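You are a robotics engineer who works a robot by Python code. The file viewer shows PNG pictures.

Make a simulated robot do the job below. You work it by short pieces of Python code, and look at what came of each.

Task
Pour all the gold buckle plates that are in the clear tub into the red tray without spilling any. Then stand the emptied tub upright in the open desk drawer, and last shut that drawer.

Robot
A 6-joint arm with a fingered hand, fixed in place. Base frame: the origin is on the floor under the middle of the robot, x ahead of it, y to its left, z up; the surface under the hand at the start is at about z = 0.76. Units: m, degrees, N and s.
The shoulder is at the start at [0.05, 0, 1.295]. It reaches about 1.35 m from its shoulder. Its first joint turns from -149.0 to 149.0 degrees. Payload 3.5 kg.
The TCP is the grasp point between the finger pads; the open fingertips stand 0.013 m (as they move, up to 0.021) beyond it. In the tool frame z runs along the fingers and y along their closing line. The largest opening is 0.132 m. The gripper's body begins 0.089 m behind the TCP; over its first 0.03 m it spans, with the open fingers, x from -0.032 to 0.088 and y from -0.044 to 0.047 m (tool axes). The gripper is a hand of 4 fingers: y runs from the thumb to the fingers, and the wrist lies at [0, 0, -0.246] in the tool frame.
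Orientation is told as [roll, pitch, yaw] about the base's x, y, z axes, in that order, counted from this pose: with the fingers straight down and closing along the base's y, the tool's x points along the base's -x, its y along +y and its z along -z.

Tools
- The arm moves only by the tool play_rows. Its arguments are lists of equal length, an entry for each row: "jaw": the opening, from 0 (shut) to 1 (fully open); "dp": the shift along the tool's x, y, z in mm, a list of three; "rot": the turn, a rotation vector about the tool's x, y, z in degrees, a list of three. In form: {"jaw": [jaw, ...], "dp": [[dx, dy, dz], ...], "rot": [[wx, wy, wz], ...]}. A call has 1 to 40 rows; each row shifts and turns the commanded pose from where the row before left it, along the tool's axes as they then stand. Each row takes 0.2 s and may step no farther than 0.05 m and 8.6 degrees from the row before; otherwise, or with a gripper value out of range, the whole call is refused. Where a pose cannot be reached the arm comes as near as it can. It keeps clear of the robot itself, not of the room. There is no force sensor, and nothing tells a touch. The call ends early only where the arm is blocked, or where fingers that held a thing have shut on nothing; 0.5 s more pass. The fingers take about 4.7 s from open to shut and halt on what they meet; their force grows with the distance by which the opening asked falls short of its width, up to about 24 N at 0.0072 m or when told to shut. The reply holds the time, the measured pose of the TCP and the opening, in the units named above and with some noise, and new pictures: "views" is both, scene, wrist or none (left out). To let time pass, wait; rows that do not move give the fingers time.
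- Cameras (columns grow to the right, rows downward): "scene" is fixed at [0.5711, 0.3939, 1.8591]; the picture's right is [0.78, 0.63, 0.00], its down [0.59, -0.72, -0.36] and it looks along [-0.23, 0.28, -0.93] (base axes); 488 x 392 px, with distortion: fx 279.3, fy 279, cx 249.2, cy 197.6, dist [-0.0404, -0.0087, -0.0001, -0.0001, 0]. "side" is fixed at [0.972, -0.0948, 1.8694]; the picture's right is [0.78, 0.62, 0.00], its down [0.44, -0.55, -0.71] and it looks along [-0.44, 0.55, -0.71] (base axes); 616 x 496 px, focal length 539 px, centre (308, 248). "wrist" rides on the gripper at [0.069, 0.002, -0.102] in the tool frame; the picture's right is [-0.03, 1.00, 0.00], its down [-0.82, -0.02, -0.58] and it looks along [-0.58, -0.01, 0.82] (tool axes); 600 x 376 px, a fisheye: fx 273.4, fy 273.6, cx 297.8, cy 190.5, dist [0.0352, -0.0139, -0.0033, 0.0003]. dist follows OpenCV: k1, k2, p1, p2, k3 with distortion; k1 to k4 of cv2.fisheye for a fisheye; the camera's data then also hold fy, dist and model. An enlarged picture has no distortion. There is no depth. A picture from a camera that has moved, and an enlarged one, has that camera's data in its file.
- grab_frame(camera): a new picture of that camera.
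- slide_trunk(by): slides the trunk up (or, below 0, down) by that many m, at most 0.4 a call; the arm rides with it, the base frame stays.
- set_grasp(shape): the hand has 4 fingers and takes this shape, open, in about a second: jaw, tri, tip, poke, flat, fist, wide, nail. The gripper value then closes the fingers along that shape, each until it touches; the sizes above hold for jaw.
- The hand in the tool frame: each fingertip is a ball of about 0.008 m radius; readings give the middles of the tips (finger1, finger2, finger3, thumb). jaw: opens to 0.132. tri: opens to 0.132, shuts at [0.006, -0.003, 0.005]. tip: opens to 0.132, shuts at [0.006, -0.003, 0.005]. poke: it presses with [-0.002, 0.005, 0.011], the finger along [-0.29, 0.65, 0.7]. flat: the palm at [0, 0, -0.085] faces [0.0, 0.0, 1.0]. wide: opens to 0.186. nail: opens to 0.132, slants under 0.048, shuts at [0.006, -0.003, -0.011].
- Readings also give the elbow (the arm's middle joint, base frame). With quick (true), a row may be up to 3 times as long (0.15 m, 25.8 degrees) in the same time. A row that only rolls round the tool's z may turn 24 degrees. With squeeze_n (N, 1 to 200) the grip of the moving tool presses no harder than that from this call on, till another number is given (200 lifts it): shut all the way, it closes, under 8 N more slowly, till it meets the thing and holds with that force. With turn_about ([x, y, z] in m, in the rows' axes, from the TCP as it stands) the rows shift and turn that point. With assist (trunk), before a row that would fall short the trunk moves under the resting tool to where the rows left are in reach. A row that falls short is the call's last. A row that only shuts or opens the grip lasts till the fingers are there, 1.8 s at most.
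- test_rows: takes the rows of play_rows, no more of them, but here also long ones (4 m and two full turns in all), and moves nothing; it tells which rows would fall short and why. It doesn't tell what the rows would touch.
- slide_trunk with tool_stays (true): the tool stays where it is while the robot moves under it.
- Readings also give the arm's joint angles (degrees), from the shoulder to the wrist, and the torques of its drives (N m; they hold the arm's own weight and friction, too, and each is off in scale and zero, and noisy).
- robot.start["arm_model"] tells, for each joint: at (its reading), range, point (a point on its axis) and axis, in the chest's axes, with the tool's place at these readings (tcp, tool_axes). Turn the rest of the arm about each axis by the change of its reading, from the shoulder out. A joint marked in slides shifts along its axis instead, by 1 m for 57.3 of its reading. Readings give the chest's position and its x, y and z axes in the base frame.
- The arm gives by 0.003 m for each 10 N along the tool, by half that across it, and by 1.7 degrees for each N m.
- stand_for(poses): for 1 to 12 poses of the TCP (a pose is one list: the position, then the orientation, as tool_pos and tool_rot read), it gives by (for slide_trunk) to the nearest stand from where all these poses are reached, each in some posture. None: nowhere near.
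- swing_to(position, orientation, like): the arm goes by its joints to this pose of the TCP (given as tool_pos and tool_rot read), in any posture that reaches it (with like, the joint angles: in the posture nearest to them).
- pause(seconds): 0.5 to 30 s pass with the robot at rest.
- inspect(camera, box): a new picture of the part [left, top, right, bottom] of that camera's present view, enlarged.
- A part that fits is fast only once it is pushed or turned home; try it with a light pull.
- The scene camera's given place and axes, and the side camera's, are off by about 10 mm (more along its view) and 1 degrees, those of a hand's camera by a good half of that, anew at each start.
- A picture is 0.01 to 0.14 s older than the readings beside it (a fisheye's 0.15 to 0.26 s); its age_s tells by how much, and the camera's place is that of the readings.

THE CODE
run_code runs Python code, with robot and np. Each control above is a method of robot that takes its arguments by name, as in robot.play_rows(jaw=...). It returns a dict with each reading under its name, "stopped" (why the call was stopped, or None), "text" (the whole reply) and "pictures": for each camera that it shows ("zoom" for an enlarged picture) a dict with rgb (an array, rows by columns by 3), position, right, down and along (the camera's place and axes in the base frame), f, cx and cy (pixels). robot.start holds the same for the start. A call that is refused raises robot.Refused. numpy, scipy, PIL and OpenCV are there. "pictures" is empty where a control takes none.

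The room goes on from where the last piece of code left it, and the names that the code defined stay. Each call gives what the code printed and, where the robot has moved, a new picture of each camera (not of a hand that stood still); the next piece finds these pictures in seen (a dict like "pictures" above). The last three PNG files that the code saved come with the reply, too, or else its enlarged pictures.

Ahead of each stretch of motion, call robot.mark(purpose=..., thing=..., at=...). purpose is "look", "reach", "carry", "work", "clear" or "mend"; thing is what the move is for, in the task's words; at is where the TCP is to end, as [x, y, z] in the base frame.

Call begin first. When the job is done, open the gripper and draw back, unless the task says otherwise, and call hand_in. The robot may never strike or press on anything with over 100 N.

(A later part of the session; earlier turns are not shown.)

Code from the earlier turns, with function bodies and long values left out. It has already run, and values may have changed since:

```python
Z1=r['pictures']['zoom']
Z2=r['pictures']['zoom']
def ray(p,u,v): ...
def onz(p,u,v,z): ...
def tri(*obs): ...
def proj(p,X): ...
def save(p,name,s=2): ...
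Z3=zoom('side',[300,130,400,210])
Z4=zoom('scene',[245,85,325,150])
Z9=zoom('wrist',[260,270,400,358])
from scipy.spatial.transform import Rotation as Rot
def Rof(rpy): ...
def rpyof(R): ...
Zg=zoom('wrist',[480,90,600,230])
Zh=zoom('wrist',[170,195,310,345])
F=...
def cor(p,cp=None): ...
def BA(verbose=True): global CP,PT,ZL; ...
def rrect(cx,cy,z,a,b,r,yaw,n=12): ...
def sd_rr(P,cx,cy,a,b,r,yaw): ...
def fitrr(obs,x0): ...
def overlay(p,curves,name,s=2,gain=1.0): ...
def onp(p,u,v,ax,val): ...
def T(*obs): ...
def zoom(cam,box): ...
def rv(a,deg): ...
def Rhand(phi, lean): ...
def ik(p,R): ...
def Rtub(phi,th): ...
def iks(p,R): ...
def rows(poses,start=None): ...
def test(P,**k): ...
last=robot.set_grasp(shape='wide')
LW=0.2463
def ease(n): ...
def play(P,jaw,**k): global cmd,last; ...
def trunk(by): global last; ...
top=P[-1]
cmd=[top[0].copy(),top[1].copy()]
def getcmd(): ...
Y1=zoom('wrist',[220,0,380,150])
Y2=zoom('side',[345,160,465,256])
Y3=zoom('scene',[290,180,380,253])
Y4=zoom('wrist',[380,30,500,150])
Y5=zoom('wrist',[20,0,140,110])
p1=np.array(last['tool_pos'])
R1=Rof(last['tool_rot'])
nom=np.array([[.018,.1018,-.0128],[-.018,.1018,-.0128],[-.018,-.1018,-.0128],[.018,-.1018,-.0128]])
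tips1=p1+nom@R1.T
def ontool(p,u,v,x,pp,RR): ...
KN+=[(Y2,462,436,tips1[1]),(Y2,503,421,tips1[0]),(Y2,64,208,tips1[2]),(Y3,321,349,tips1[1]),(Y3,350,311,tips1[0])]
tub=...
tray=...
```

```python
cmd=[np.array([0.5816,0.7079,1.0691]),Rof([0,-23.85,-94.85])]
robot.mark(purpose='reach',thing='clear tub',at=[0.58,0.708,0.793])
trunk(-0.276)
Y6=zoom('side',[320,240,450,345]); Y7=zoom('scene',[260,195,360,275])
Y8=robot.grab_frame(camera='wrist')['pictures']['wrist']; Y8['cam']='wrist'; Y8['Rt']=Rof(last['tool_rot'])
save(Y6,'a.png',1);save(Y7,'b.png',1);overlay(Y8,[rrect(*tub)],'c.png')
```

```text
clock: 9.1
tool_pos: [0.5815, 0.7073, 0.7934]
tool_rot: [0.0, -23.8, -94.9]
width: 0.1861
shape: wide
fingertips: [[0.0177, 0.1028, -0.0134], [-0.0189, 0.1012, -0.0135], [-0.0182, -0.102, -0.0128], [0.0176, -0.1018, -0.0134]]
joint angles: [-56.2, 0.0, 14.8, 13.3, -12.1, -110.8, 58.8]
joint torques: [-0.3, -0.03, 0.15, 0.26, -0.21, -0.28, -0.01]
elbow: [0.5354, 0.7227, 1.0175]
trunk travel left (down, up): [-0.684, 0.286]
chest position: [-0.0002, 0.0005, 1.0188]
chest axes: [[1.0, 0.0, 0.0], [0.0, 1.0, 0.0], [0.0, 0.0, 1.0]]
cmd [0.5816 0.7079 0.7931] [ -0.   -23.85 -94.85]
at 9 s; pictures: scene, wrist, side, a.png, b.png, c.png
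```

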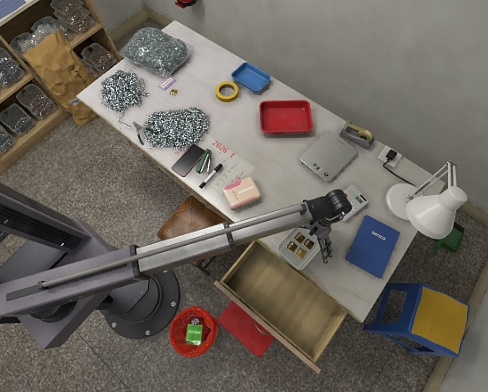

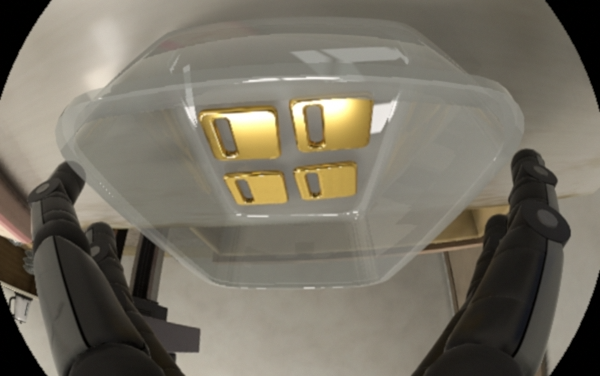

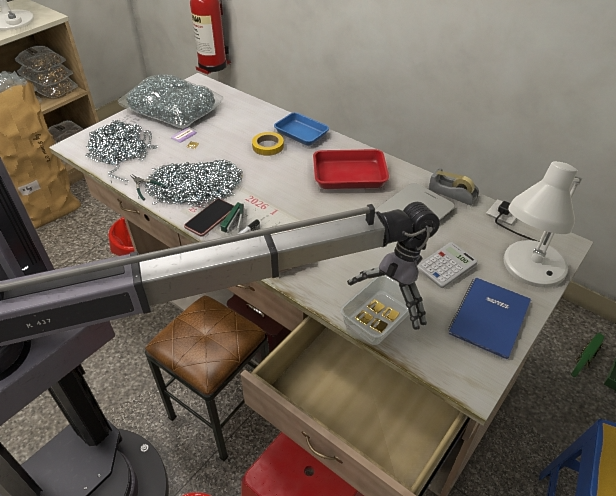

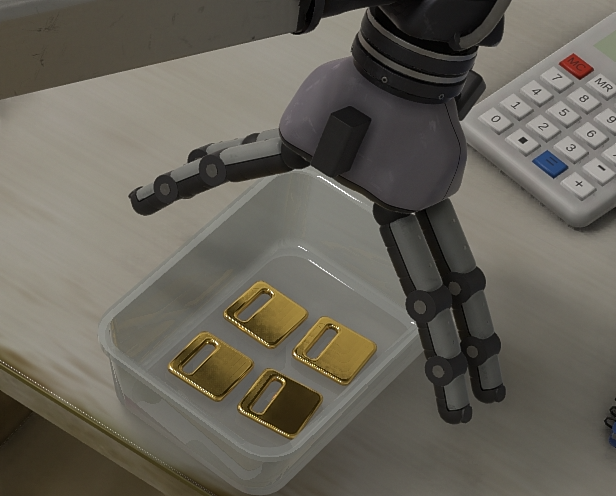

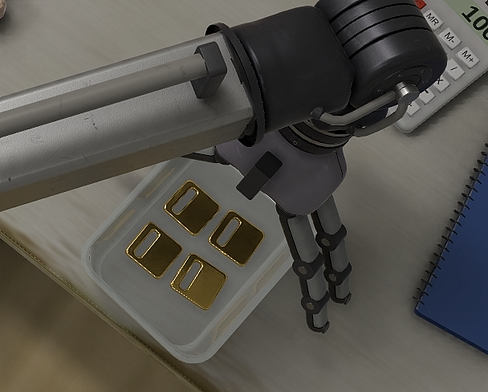

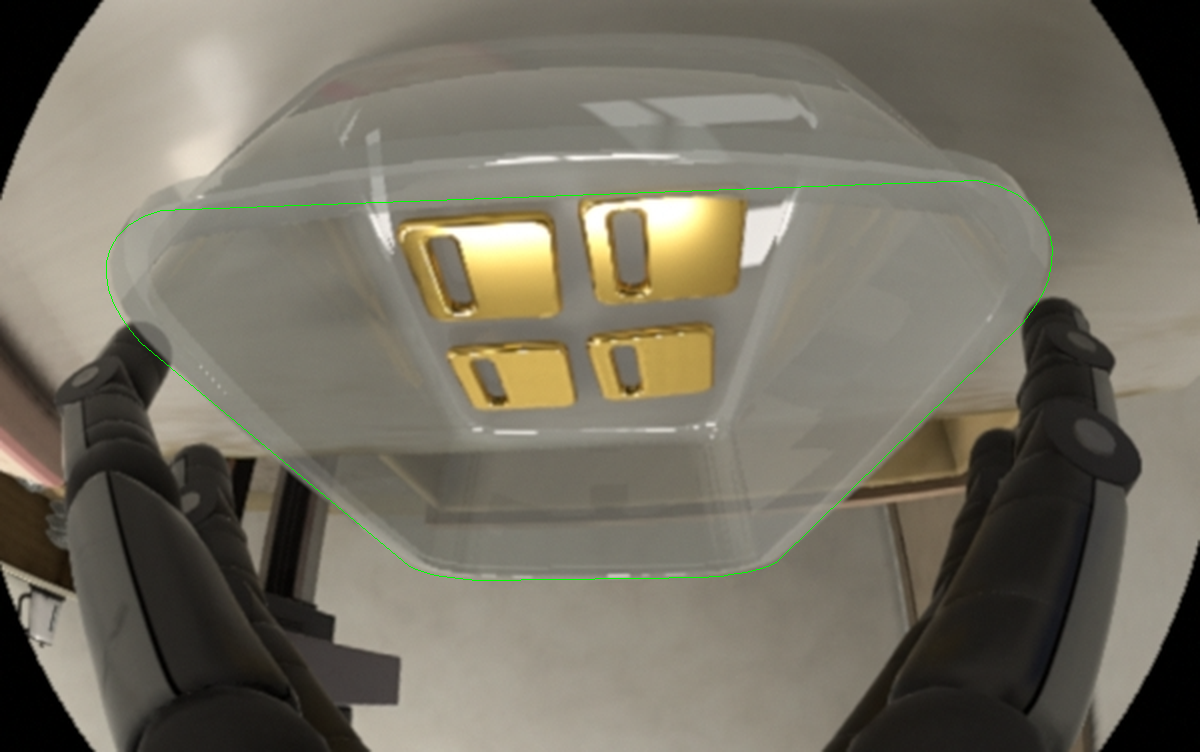

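```python
for n,(u,v) in dict(A=(448,274),B=(629,250),C=(489,379),D=(625,369)).items(): F[n][0].append((Y8,u/2-.25,v/2-.25))
p2=np.array(last['tool_pos']);R2=Rof(last['tool_rot']);tips2=p2+nom@R2.T
KN+=[(Y6,455,409,tips2[1]),(Y6,489,389,tips2[0]),(Y6,144,202,tips2[2]),(Y7,317,323,tips2[1]),(Y7,340,294,tips2[0])]
BA(False)
TUBOBS=[(Z1,[(112,275),(205,178),(288,107),(315,97),(340,102),(410,146),(483,192),(496,215),(490,235),(408,316),(325,395),(295,408),(270,403),(195,350),(122,296)]),
 (Z2,[(106,210),(168,128),(224,70),(241,63),(258,68),(355,166),(349,182),(292,247),(236,308),(217,315),(200,309),(155,267),(111,225)]),
 (Z9,[(127,245),(280,232),(426,252),(411,293),(396,333),(370,348),(260,345),(145,342),(122,322)]),
 (Y1,[(63,5),(90,150),(114,270),(135,307),(175,324),(280,323),(390,320),(430,303),(450,265),(470,135),(489,5)]),
 (Y8,[(55,135),(100,196),(150,238),(200,277),(300,289),(400,271),(450,225),(490,184),(524,125),(300,82)])]
tub=fitrr(TUBOBS,tub)
print('tub rim centre in tool',R2.T@(tub[:3]-p2))
```

```text
[[-0.0037  0.0072 -0.0075]
 [ 0.002  -0.0076 -0.002 ]
 [-0.0011  0.0006  0.0088]] [[ 0.0537  0.021   0.0458]
 [ 0.198   0.6878 -0.1429]
 [-0.0308  0.8863 -0.1008]] [0.756  0.7631 0.7196] 42.028577439941664
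sd [0.0019 0.0016 0.0018]
[ 0.5771  0.6919  0.8109  0.0645  0.0893  0.023  -5.0008] [-0.2  0.8  0.5  1.1  0.5  0.3  1.  -0.2 -1.  -0.4 -0.8 -0.1 -0.3 -0.6
 -0.7 -0.5  0.7 -0.2 -0.2 -0.8 -0.3  0.6  0.5 -0.7  0.1  0.3  0.  -0.1
  0.6  3.   1.6 -0.4 -0.  -1.  -2.6 -1.1 -1.4 -0.8 -0.2 -0.1  0.3  0.2
  0.7  0.5  0.8 -0.1  0.3  0.4 -0.4 -0.2 -1.6 -1.5  0.1  2.   1.6  1.8
  0.5 -2.2]
tub rim centre in tool [-0.0214 -0.0031 -0.0096]
at 9 s; pictures: none, as the robot has not moved
```

```python
c0,Rc=cmd
robot.mark(purpose='reach',thing='clear tub',at=(c0-0.003*Rc[:,1]).round(3).tolist())
P=[(c0-d*Rc[:,1],Rc) for d in (0.001,0.002,0.003,0.003,0.003,0.003)]
play(P,[0.93,0.86,0.8,0,0,0],squeeze_n=18)
def wr():
    Y=robot.grab_frame(camera='wrist')['pictures']['wrist']; Y['cam']='wrist'; Y['Rt']=Rof(last['tool_rot']); return Y
Y6=zoom('side',[320,240,450,345]); Y7=zoom('scene',[260,195,360,275]); G0=wr()
save(Y6,'a.png',1);save(Y7,'b.png',1);overlay(G0,[rrect(*tub)],'c.png')
```

```text
rows 6 max step 1.0 0.0
clock: 12.2
tool_pos: [0.5776, 0.7075, 0.7948]
tool_rot: [0.1, -23.6, -94.9]
width: 0.1199
shape: wide
fingertips: [[0.0176, 0.0712, 0.0051], [-0.019, 0.0641, 0.0056], [-0.0173, -0.0625, 0.0055], [0.0177, -0.0688, 0.0051]]
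joint angles: [-56.4, 0.0, 14.8, 13.3, -11.9, -110.6, 59.1]
joint torques: [-0.22, -0.02, 0.06, -0.6, -0.1, -0.01, -0.02]
elbow: [0.5305, 0.7234, 1.0181]
joints allow a turn about the tool's z of: [110.0, -230.0]
trunk travel left (down, up): [-0.684, 0.286]
chest position: [-0.0005, 0.0001, 1.0189]
chest axes: [[1.0, 0.0, 0.0004], [0.0, 1.0, 0.0004], [-0.0004, -0.0004, 1.0]]
cmd [0.5786 0.7082 0.7931] [ -0.   -23.85 -94.85]
at 12 s; pictures: scene, wrist, side, a.png, b.png, c.png
```

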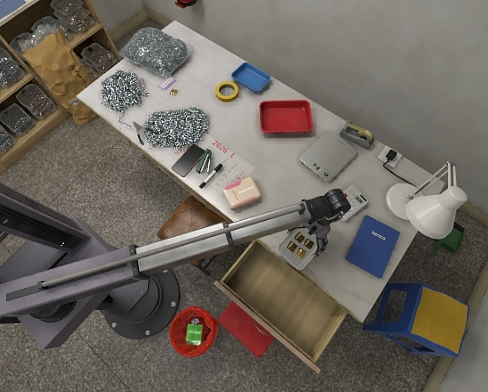

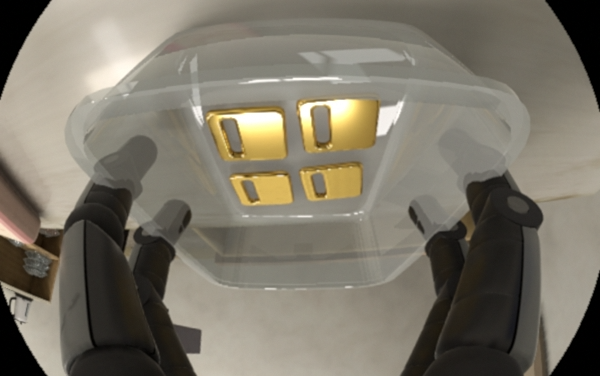

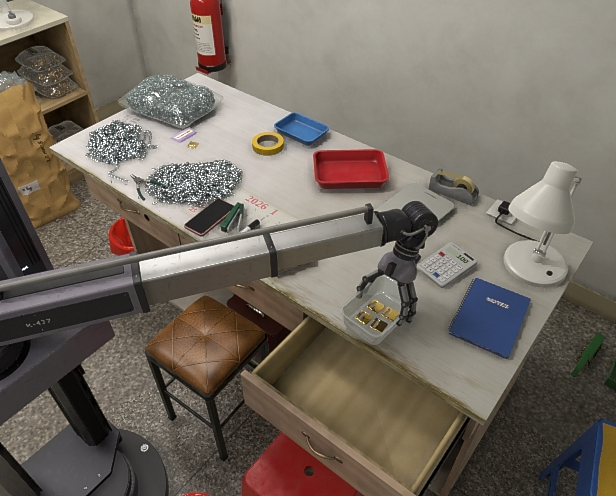

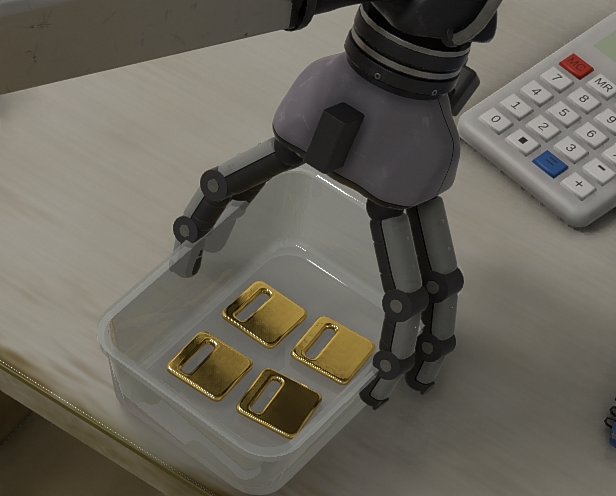

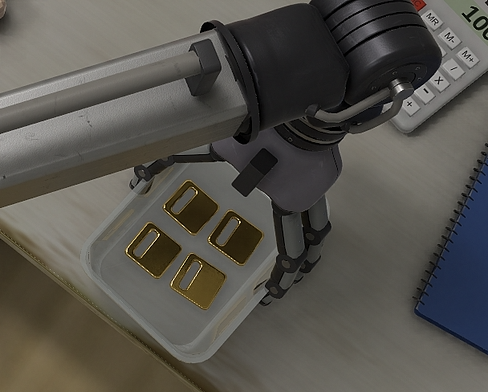

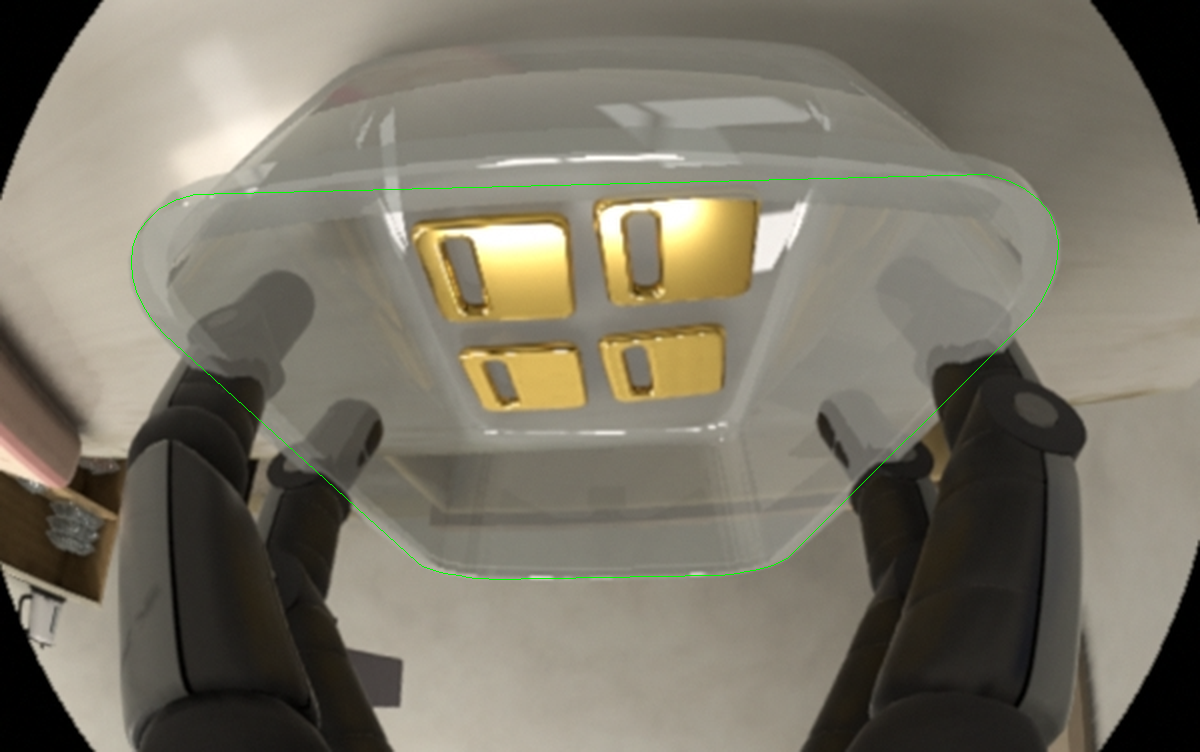

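```python
print('desk rear edge',onz(cor(Z3),200,3,.757),onz(cor(Z3),612,178,.757),onz(cor(Z4),486,140,.757))
pG=np.array(last['tool_pos']);RG=Rof(last['tool_rot'])
Rt0=Rtub(-95.0,0); ot0=np.array([0.5771,0.6919,0.756])
RtT=RG.T@Rt0; otT=RG.T@(ot0-pG)     # tub frame in the tool frame
robot.mark(purpose='carry',thing='clear tub',at=(cmd[0]+[0,0,0.122]).round(3).tolist())
trunk(0.122)
def tubcurves(p,R):
    rim=rrect(0,0,.055,.0893,.0645,.023,0); bot=rrect(0,0,0,.078,.053,.018,0)
    return [p+(otT+c@RtT.T)@R.T for c in (rim,bot)]
def now(): return np.array(last['tool_pos']),Rof(last['tool_rot'])
G1=wr(); overlay(G1,tubcurves(*now()),'c.png')
Y=zoom('side',[325,205,455,310]); overlay(Y,tubcurves(*now()),'a.png',s=1)
```

```text
desk rear edge [-0.0352  1.3203  0.757 ] [0.2539 1.3215 0.757 ] [0.2821 1.329  0.757 ]
clock: 14.1
tool_pos: [0.5785, 0.7088, 0.9143]
tool_rot: [0.1, -23.8, -94.9]
width: 0.1194
shape: wide
fingertips: [[0.0176, 0.0712, 0.0051], [-0.019, 0.0641, 0.0056], [-0.0173, -0.0625, 0.0055], [0.0177, -0.0688, 0.0051]]
joint angles: [-56.4, 0.0, 14.8, 13.3, -12.0, -110.7, 59.1]
joint torques: [-0.25, -0.04, -0.04, 0.1, -0.46, -0.49, -0.01]
elbow: [0.5318, 0.7267, 1.1404]
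trunk travel left (down, up): [-0.806, 0.164]
chest position: [-0.0001, 0.0011, 1.1398]
chest axes: [[1.0, 0.0, -0.0001], [0.0, 1.0, -0.0002], [0.0001, 0.0002, 1.0]]
cmd [0.5786 0.7082 0.9151] [ -0.   -23.85 -94.85]
at 14 s; pictures: scene, wrist, side, c.png, a.png
```

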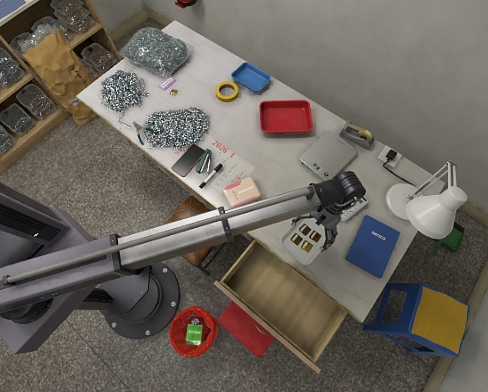

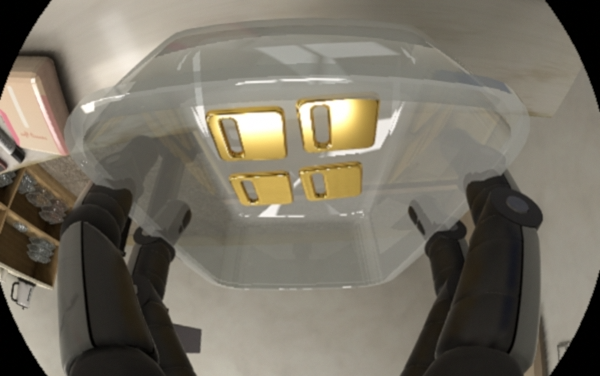

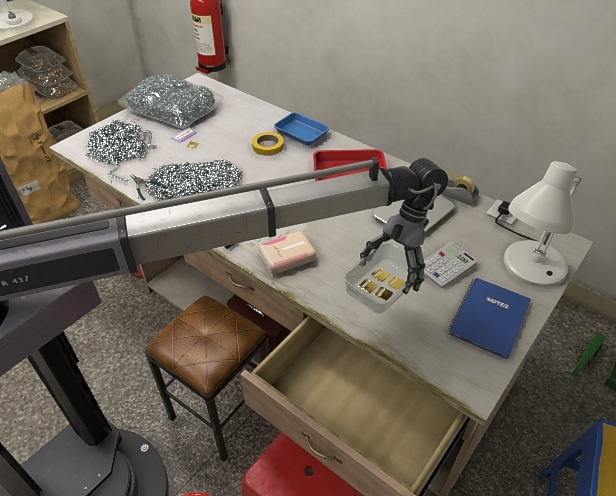

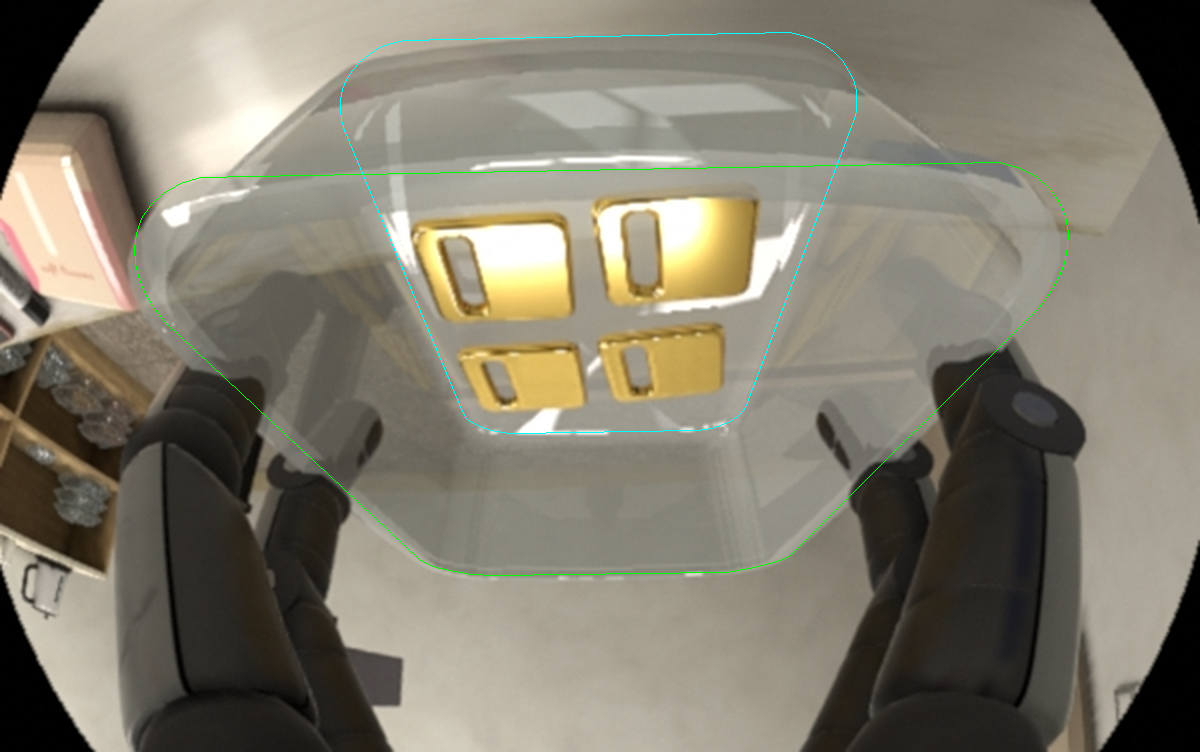

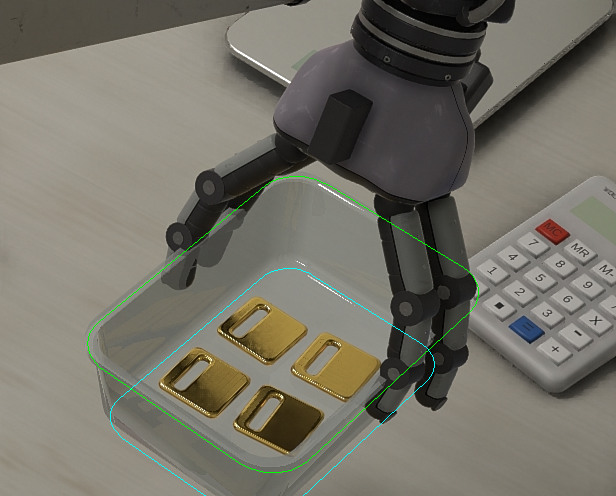

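```python
TRAYOBS=[(Z3,[(81,160),(125,127),(300,123),(465,120),(515,147),(533,220),(549,290),(510,320),(320,324),(140,328),(92,297),(86,230),(93,137),(497,128),(540,310),(106,319)]),
 (Z4,[(90,125),(120,98),(240,94),(355,91),(391,118),(400,185),(409,250),(375,281),(250,284),(130,287),(97,260),(94,190)]),
 (Zg,[(463,430),(463,470),(462,520),(410,549),(362,569),(380,449),(440,418)])]
tray=fitrr(TRAYOBS,tray)
PHI=tray[6]-90; U=Rtub(PHI,0)[:,0]; V=Rtub(PHI,0)[:,1]; TC=np.array([tray[0],tray[1],0])
lipT=otT+RtT@np.array([.0893,0,.055])
def Rtool(phi,th): return Rtub(phi,th)@RtT.T
def wrist(c): return c[0]-LW*c[1][:,2]
def pourpose(th,off,wz):
    R=Rtool(PHI,th); p=TC+off*U-R@lipT; p[2]=wz+LW*R[2,2]; return p,R
def report(P,step=1):
    for i,(p,R) in list(enumerate(P))[::-step][::-1]:
        pts=np.vstack(tubcurves(p,R)); lo=pts[pts[:,2].argmin()]; lip=p+R@lipT
        th=np.degrees(np.arccos((R@RtT)[2,2]))
        print(i,f'th {th:.0f} lip u {(lip-TC)@U:.3f} v {(lip-TC)@V:.3f} z {lip[2]:.3f} | low u {(lo-TC)@U:.3f} z {lo[2]:.3f} ymax {pts[:,1].max():.3f}',iks(p,R))
def sm(t): t=np.clip(t,0,1); return 0.5-0.5*np.cos(np.pi*t)
Wa=wrist(cmd); wz=Wa[2]; Wb=wrist(pourpose(70,0.0,wz)); print(Wa,Wb)
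dR=Rot.from_matrix(Rtool(-95,0).T@cmd[1]).as_rotvec()
P=[]
for i in range(1,39):
    s=sm(i/22); R=Rtool(-95+(PHI+95)*s,70*sm((i-12)/26))@Rot.from_rotvec(dR*(1-s)).as_matrix()
    P.append((Wa+(Wb-Wa)*s+LW*R[:,2],R))
report(P,2); print(test(P)['text'])
```

```text
[ 0.1702  1.1417  0.7931  0.1207  0.0909  0.0288 40.6521] [ 0.3 -1.1 -1.  -1.4 -1.4 -0.9 -0.8  0.3 -0.3  0.1  0.   0.5 -0.4 -1.3
  0.6  1.4 -0.2  0.7  1.2  1.2  0.4  0.2  0.2 -0.  -0.5 -0.5 -0.2 -0.8
  0.1  0.3  1.7  1.2  0.5  1.7 -1.4]
[0.587  0.8074 1.1404] [0.252  1.0442 1.1404]
1 th 0 lip u 0.663 v -0.047 z 0.932 | low u 0.573 z 0.876 ymax 0.789 az=56.9 r=0.97 wz=1.14 q5=-12.2 q6=-110.7 q7=58.6
3 th 0 lip u 0.646 v -0.045 z 0.932 | low u 0.549 z 0.876 ymax 0.801 az=58.3 r=0.971 wz=1.14 q5=-12.6 q6=-110.4 q7=57.2
5 th 0 lip u 0.619 v -0.043 z 0.932 | low u 0.512 z 0.876 ymax 0.825 az=60.5 r=0.974 wz=1.14 q5=-13.3 q6=-109.9 q7=55.2
7 th 0 lip u 0.582 v -0.039 z 0.931 | low u 0.463 z 0.876 ymax 0.858 az=63.4 r=0.98 wz=1.14 q5=-14.2 q6=-109.2 q7=52.5
9 th 0 lip u 0.538 v -0.033 z 0.931 | low u 0.406 z 0.876 ymax 0.896 az=66.6 r=0.99 wz=1.14 q5=-15.2 q6=-108.4 q7=49.4
11 th 0 lip u 0.490 v -0.026 z 0.931 | low u 0.347 z 0.876 ymax 0.936 az=69.9 r=1.004 wz=1.14 q5=-16.2 q6=-107.5 q7=46.1
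13 th 1 lip u 0.439 v -0.017 z 0.928 | low u 0.435 z 0.873 ymax 0.978 az=72.9 r=1.02 wz=1.14 q5=-16.4 q6=-105.9 q7=43.2
15 th 4 lip u 0.383 v -0.009 z 0.917 | low u 0.373 z 0.863 ymax 1.022 az=75.5 r=1.036 wz=1.14 q5=-14.8 q6=-103.1 q7=40.9
17 th 9 lip u 0.328 v -0.003 z 0.902 | low u 0.310 z 0.850 ymax 1.062 az=77.4 r=1.051 wz=1.14 q5=-11.5 q6=-99.4 q7=39.3
19 th 15 lip u 0.277 v -0.000 z 0.885 | low u 0.252 z 0.835 ymax 1.096 az=78.6 r=1.06 wz=1.14 q5=-6.7 q6=-95.2 q7=38.5
21 th 23 lip u 0.235 v 0.000 z 0.869 | low u 0.203 z 0.822 ymax 1.124 az=79.0 r=1.064 wz=1.14 q5=-0.9 q6=-90.5 q7=38.3
23 th 31 lip u 0.195 v 0.000 z 0.856 | low u 0.157 z 0.815 ymax 1.152 az=79.0 r=1.064 wz=1.14 q5=5.6 q6=-85.4 q7=38.1
25 th 39 lip u 0.152 v 0.000 z 0.849 | low u 0.109 z 0.814 ymax 1.179 az=79.0 r=1.064 wz=1.14 q5=12.3 q6=-80.3 q7=37.3
27 th 47 lip u 0.111 v 0.000 z 0.849 | low u 0.063 z 0.820 ymax 1.203 az=79.0 r=1.064 wz=1.14 q5=19.0 q6=-75.4 q7=35.9
29 th 55 lip u 0.073 v 0.000 z 0.853 | low u 0.021 z 0.831 ymax 1.223 az=79.0 r=1.064 wz=1.14 q5=25.4 q6=-71.1 q7=34.0
31 th 61 lip u 0.042 v 0.000 z 0.861 | low u -0.012 z 0.845 ymax 1.237 az=79.0 r=1.064 wz=1.14 q5=31.0 q6=-67.6 q7=32.1
33 th 66 lip u 0.019 v 0.000 z 0.869 | low u -0.036 z 0.857 ymax 1.248 az=79.0 r=1.064 wz=1.14 q5=35.5 q6=-65.1 q7=30.3
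35 th 69 lip u 0.005 v 0.000 z 0.875 | low u -0.051 z 0.866 ymax 1.253 az=79.0 r=1.064 wz=1.14 q5=38.4 q6=-63.6 q7=29.0
37 th 70 lip u 0.000 v 0.000 z 0.877 | low u -0.056 z 0.869 ymax 1.255 az=79.0 r=1.064 wz=1.14 q5=39.4 q6=-63.1 q7=28.6
every row is in reach
fingertips at the last pose, as now bent (base frame): [[0.179, 1.238, 0.98], [0.189, 1.215, 0.953], [0.094, 1.133, 0.953], [0.072, 1.146, 0.98]]
at 14 s; pictures: scene, wrist, side
```

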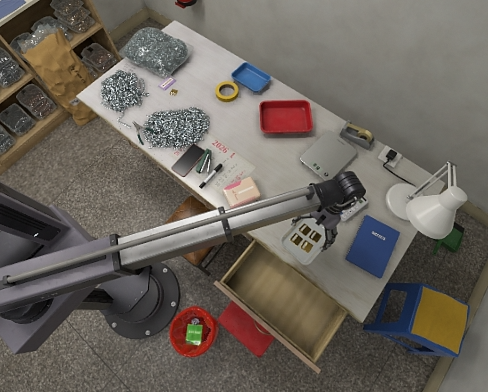

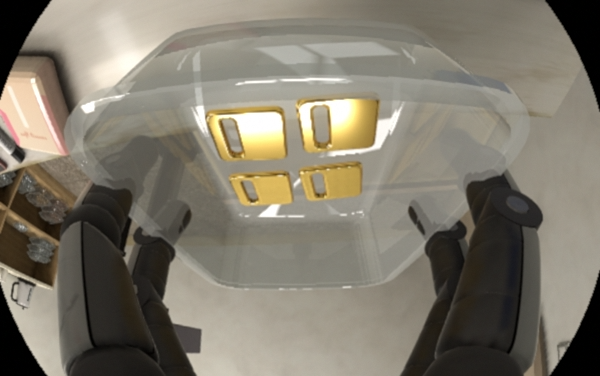

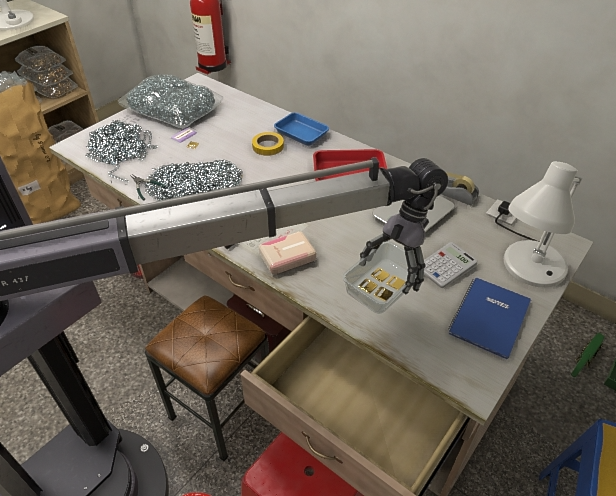

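```python
robot.mark(purpose='carry',thing='clear tub to the red tray',at=P[-1][0].round(3).tolist())
play(P,0)
def look(sb=[285,85,425,215],cb=[235,65,345,155]):
    global A1,A2,A3
    A1=zoom('side',sb); A2=zoom('scene',cb); A3=wr()
    cs=tubcurves(*now())+[rrect(*tray)]
    overlay(A1,cs,'a.png',s=2,gain=1.2); overlay(A2,cs,'b.png',s=2,gain=1.2); overlay(A3,cs,'c.png')
look()
```

```text
rows 38 max step 29.2 4.2
clock: 22.1
tool_pos: [0.1344, 1.1788, 0.9695]
tool_rot: [0.0, 46.3, -49.5]
width: 0.1193
shape: wide
fingertips: [[0.0177, 0.0695, 0.0056], [-0.0175, 0.0636, 0.0056], [-0.0185, -0.0625, 0.0061], [0.0181, -0.0712, 0.0054]]
joint angles: [-79.1, 0.0, 17.3, 16.1, 39.2, -63.2, 28.9]
joint torques: [-0.18, -0.03, -0.09, -0.12, 1.07, 0.41, 0.02]
elbow: [0.2323, 0.9455, 1.1394]
joints allow a turn about the tool's z of: [140.0, -200.0]
trunk travel left (down, up): [-0.806, 0.164]
chest position: [-0.0003, 0.0011, 1.14]
chest axes: [[1.0, 0.0, 0.0], [0.0, 1.0, -0.0002], [0.0, 0.0002, 1.0]]
cmd [0.1363 1.1799 0.9705] [  0.2363  46.3999 -49.215 ]
at 22 s; pictures: scene, wrist, side, a.png, b.png, c.png
```

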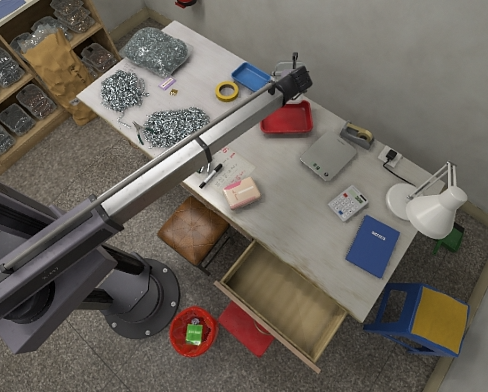

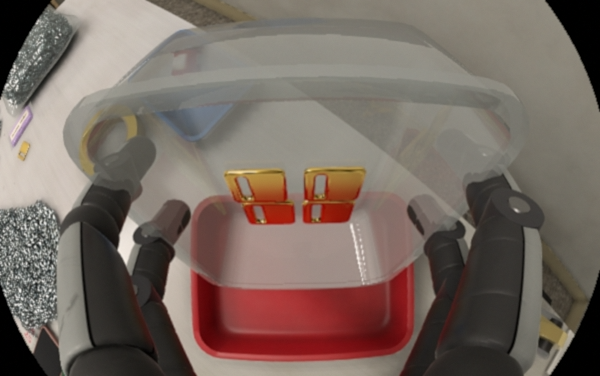

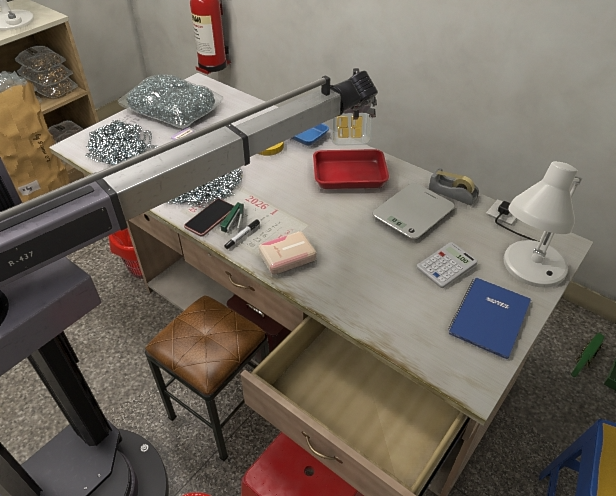

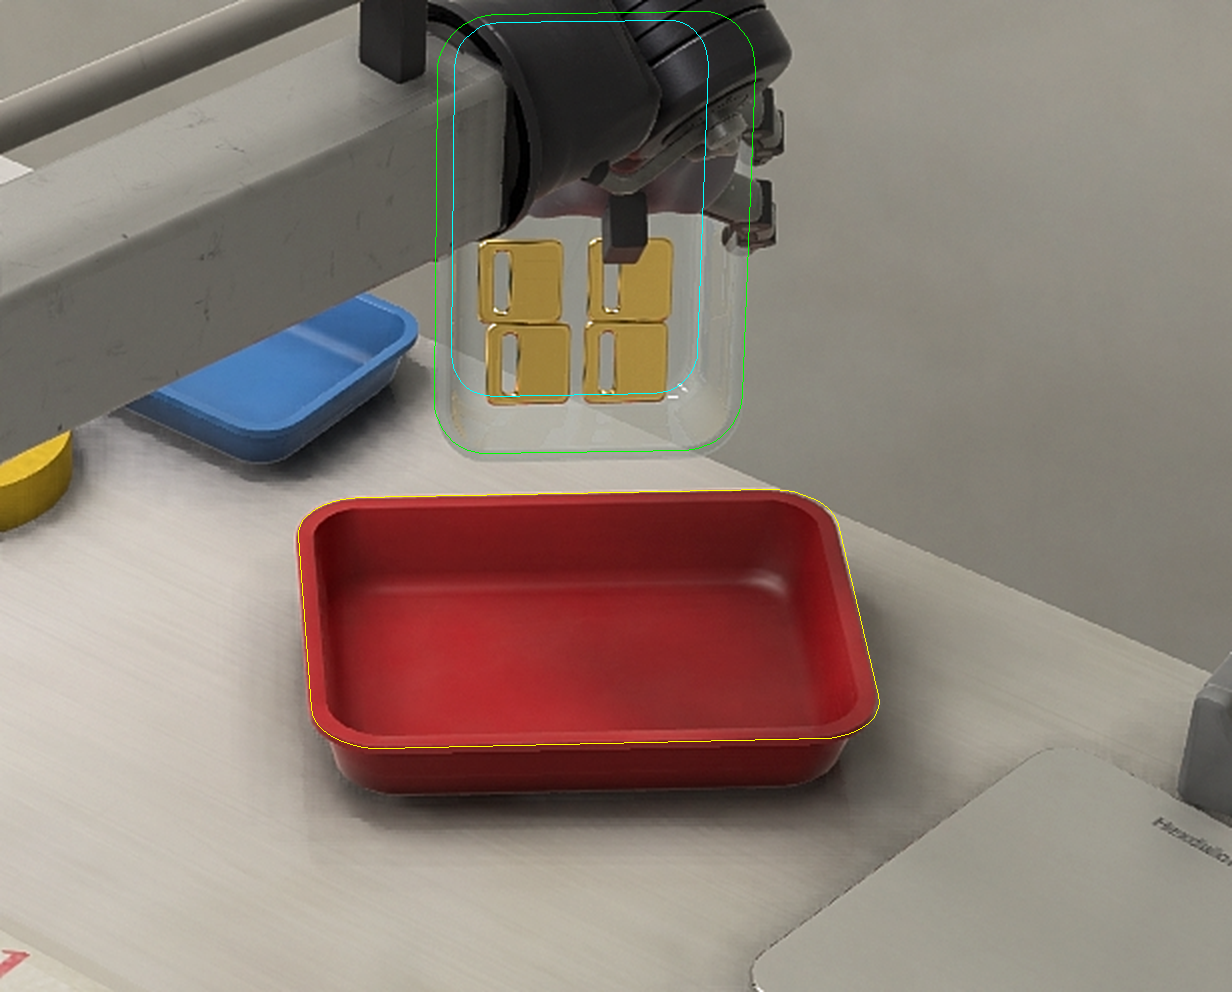

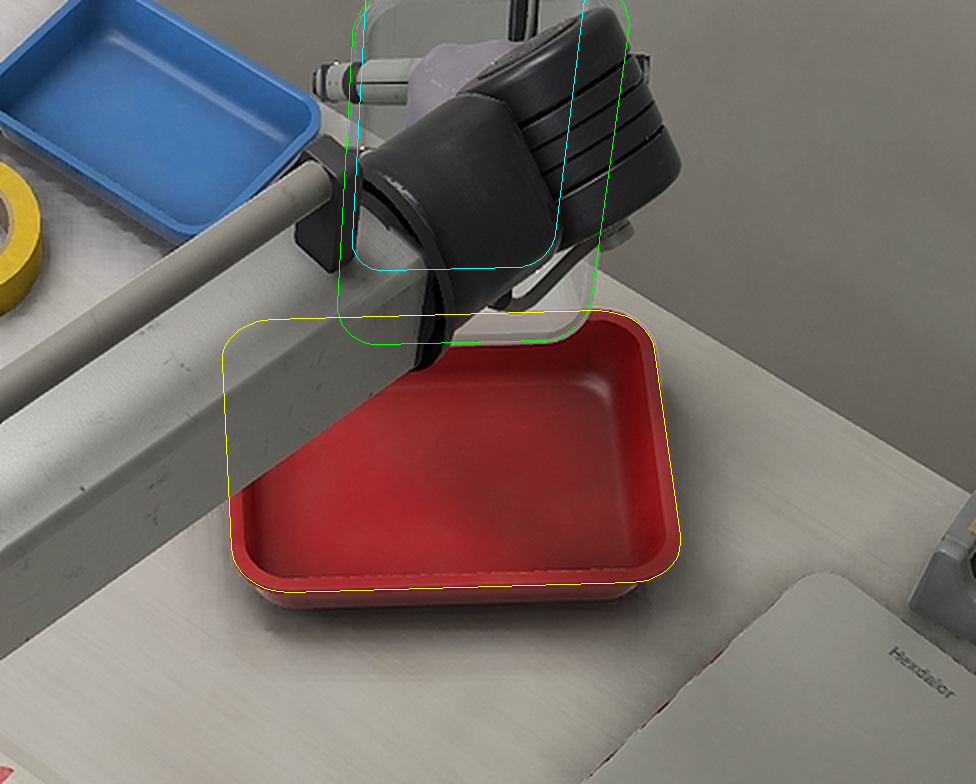

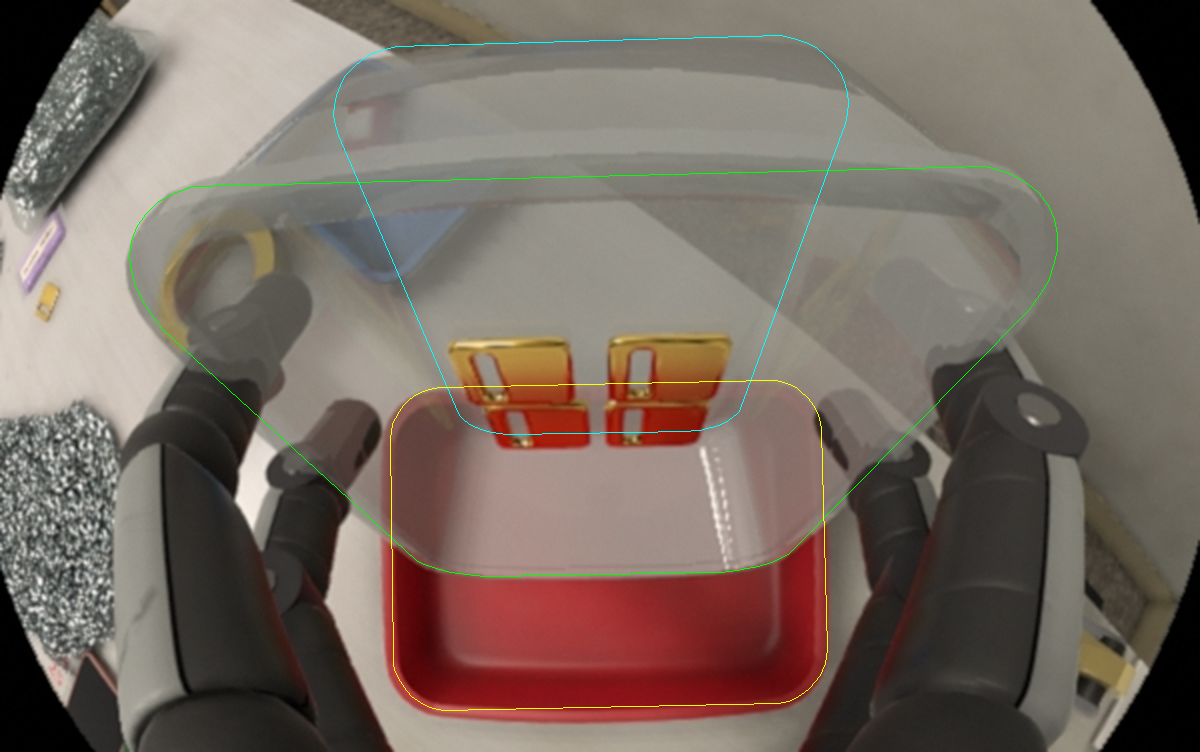

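```python
def tiltrows(th0,th1,o0,o1,n):
    wz=wrist(cmd)[2]
    return [pourpose(th0+(th1-th0)*s,o0+(o1-o0)*s,wz) for s in ease(n)]
robot.mark(purpose='work',thing='pour the gold buckle plates into the red tray',at=pourpose(86,-0.01,wrist(cmd)[2]-0.085)[0].round(3).tolist())
trunk(-0.085)
P=tiltrows(70,86,0,-0.01,8); report(P,2)
play(P,0)
look()
```

```text
clock: 23.6
tool_pos: [0.1342, 1.1802, 0.8857]
tool_rot: [0.1, 46.3, -49.5]
width: 0.1193
shape: wide
fingertips: [[0.0177, 0.0695, 0.0056], [-0.0175, 0.0636, 0.0056], [-0.0185, -0.0625, 0.0061], [0.0181, -0.0712, 0.0054]]
joint angles: [-79.1, 0.0, 17.3, 16.1, 39.2, -63.2, 28.8]
joint torques: [-0.24, -0.03, 0.16, 0.12, 1.01, 0.39, 0.04]
elbow: [0.2306, 0.9466, 1.0586]
trunk travel left (down, up): [-0.721, 0.249]
chest position: [0.0005, 0.0001, 1.0553]
chest axes: [[1.0, 0.0, 0.0], [0.0, 1.0, -0.0001], [0.0, 0.0001, 1.0]]
cmd [0.1363 1.1799 0.8855] [  0.2363  46.3999 -49.215 ]
1 th 72 lip u -0.001 v -0.000 z 0.798 | low u -0.057 z 0.792 ymax 1.252 az=78.7 r=1.058 wz=1.055 q5=41.9 q6=-62.3 q7=27.2
3 th 78 lip u -0.005 v 0.000 z 0.813 | low u -0.061 z 0.812 ymax 1.245 az=77.7 r=1.045 wz=1.055 q5=48.0 q6=-60.5 q7=23.7
5 th 84 lip u -0.009 v -0.000 z 0.830 | low u -0.009 z 0.830 ymax 1.237 az=76.9 r=1.033 wz=1.055 q5=54.4 q6=-59.1 q7=20.0
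7 th 86 lip u -0.010 v 0.000 z 0.838 | low u -0.010 z 0.838 ymax 1.233 az=76.5 r=1.029 wz=1.055 q5=57.1 q6=-58.6 q7=18.5
rows 8 max step 11.4 3.1
clock: 25.4
tool_pos: [0.1468, 1.1655, 0.9408]
tool_rot: [-0.1, 62.4, -49.5]
width: 0.1192
shape: wide
fingertips: [[0.0177, 0.0695, 0.0056], [-0.0175, 0.0636, 0.0056], [-0.0169, -0.062, 0.0058], [0.0181, -0.0712, 0.0054]]
joint angles: [-76.6, 0.0, 16.3, 15.1, 57.1, -58.5, 18.7]
joint torques: [0.06, -0.02, 0.25, 0.33, 1.51, 0.33, -0.02]
elbow: [0.2668, 0.9002, 1.054]
joints allow a turn about the tool's z of: [150.0, -190.0]
trunk travel left (down, up): [-0.721, 0.249]
chest position: [-0.0011, 0.0002, 1.0546]
chest axes: [[1.0, 0.0, 0.0], [0.0, 1.0, -0.0001], [0.0, 0.0001, 1.0]]
cmd [0.1478 1.1665 0.9413] [  0.3153  62.3998 -49.1501]
at 25 s; pictures: scene, wrist, side, a.png, b.png, c.png
```

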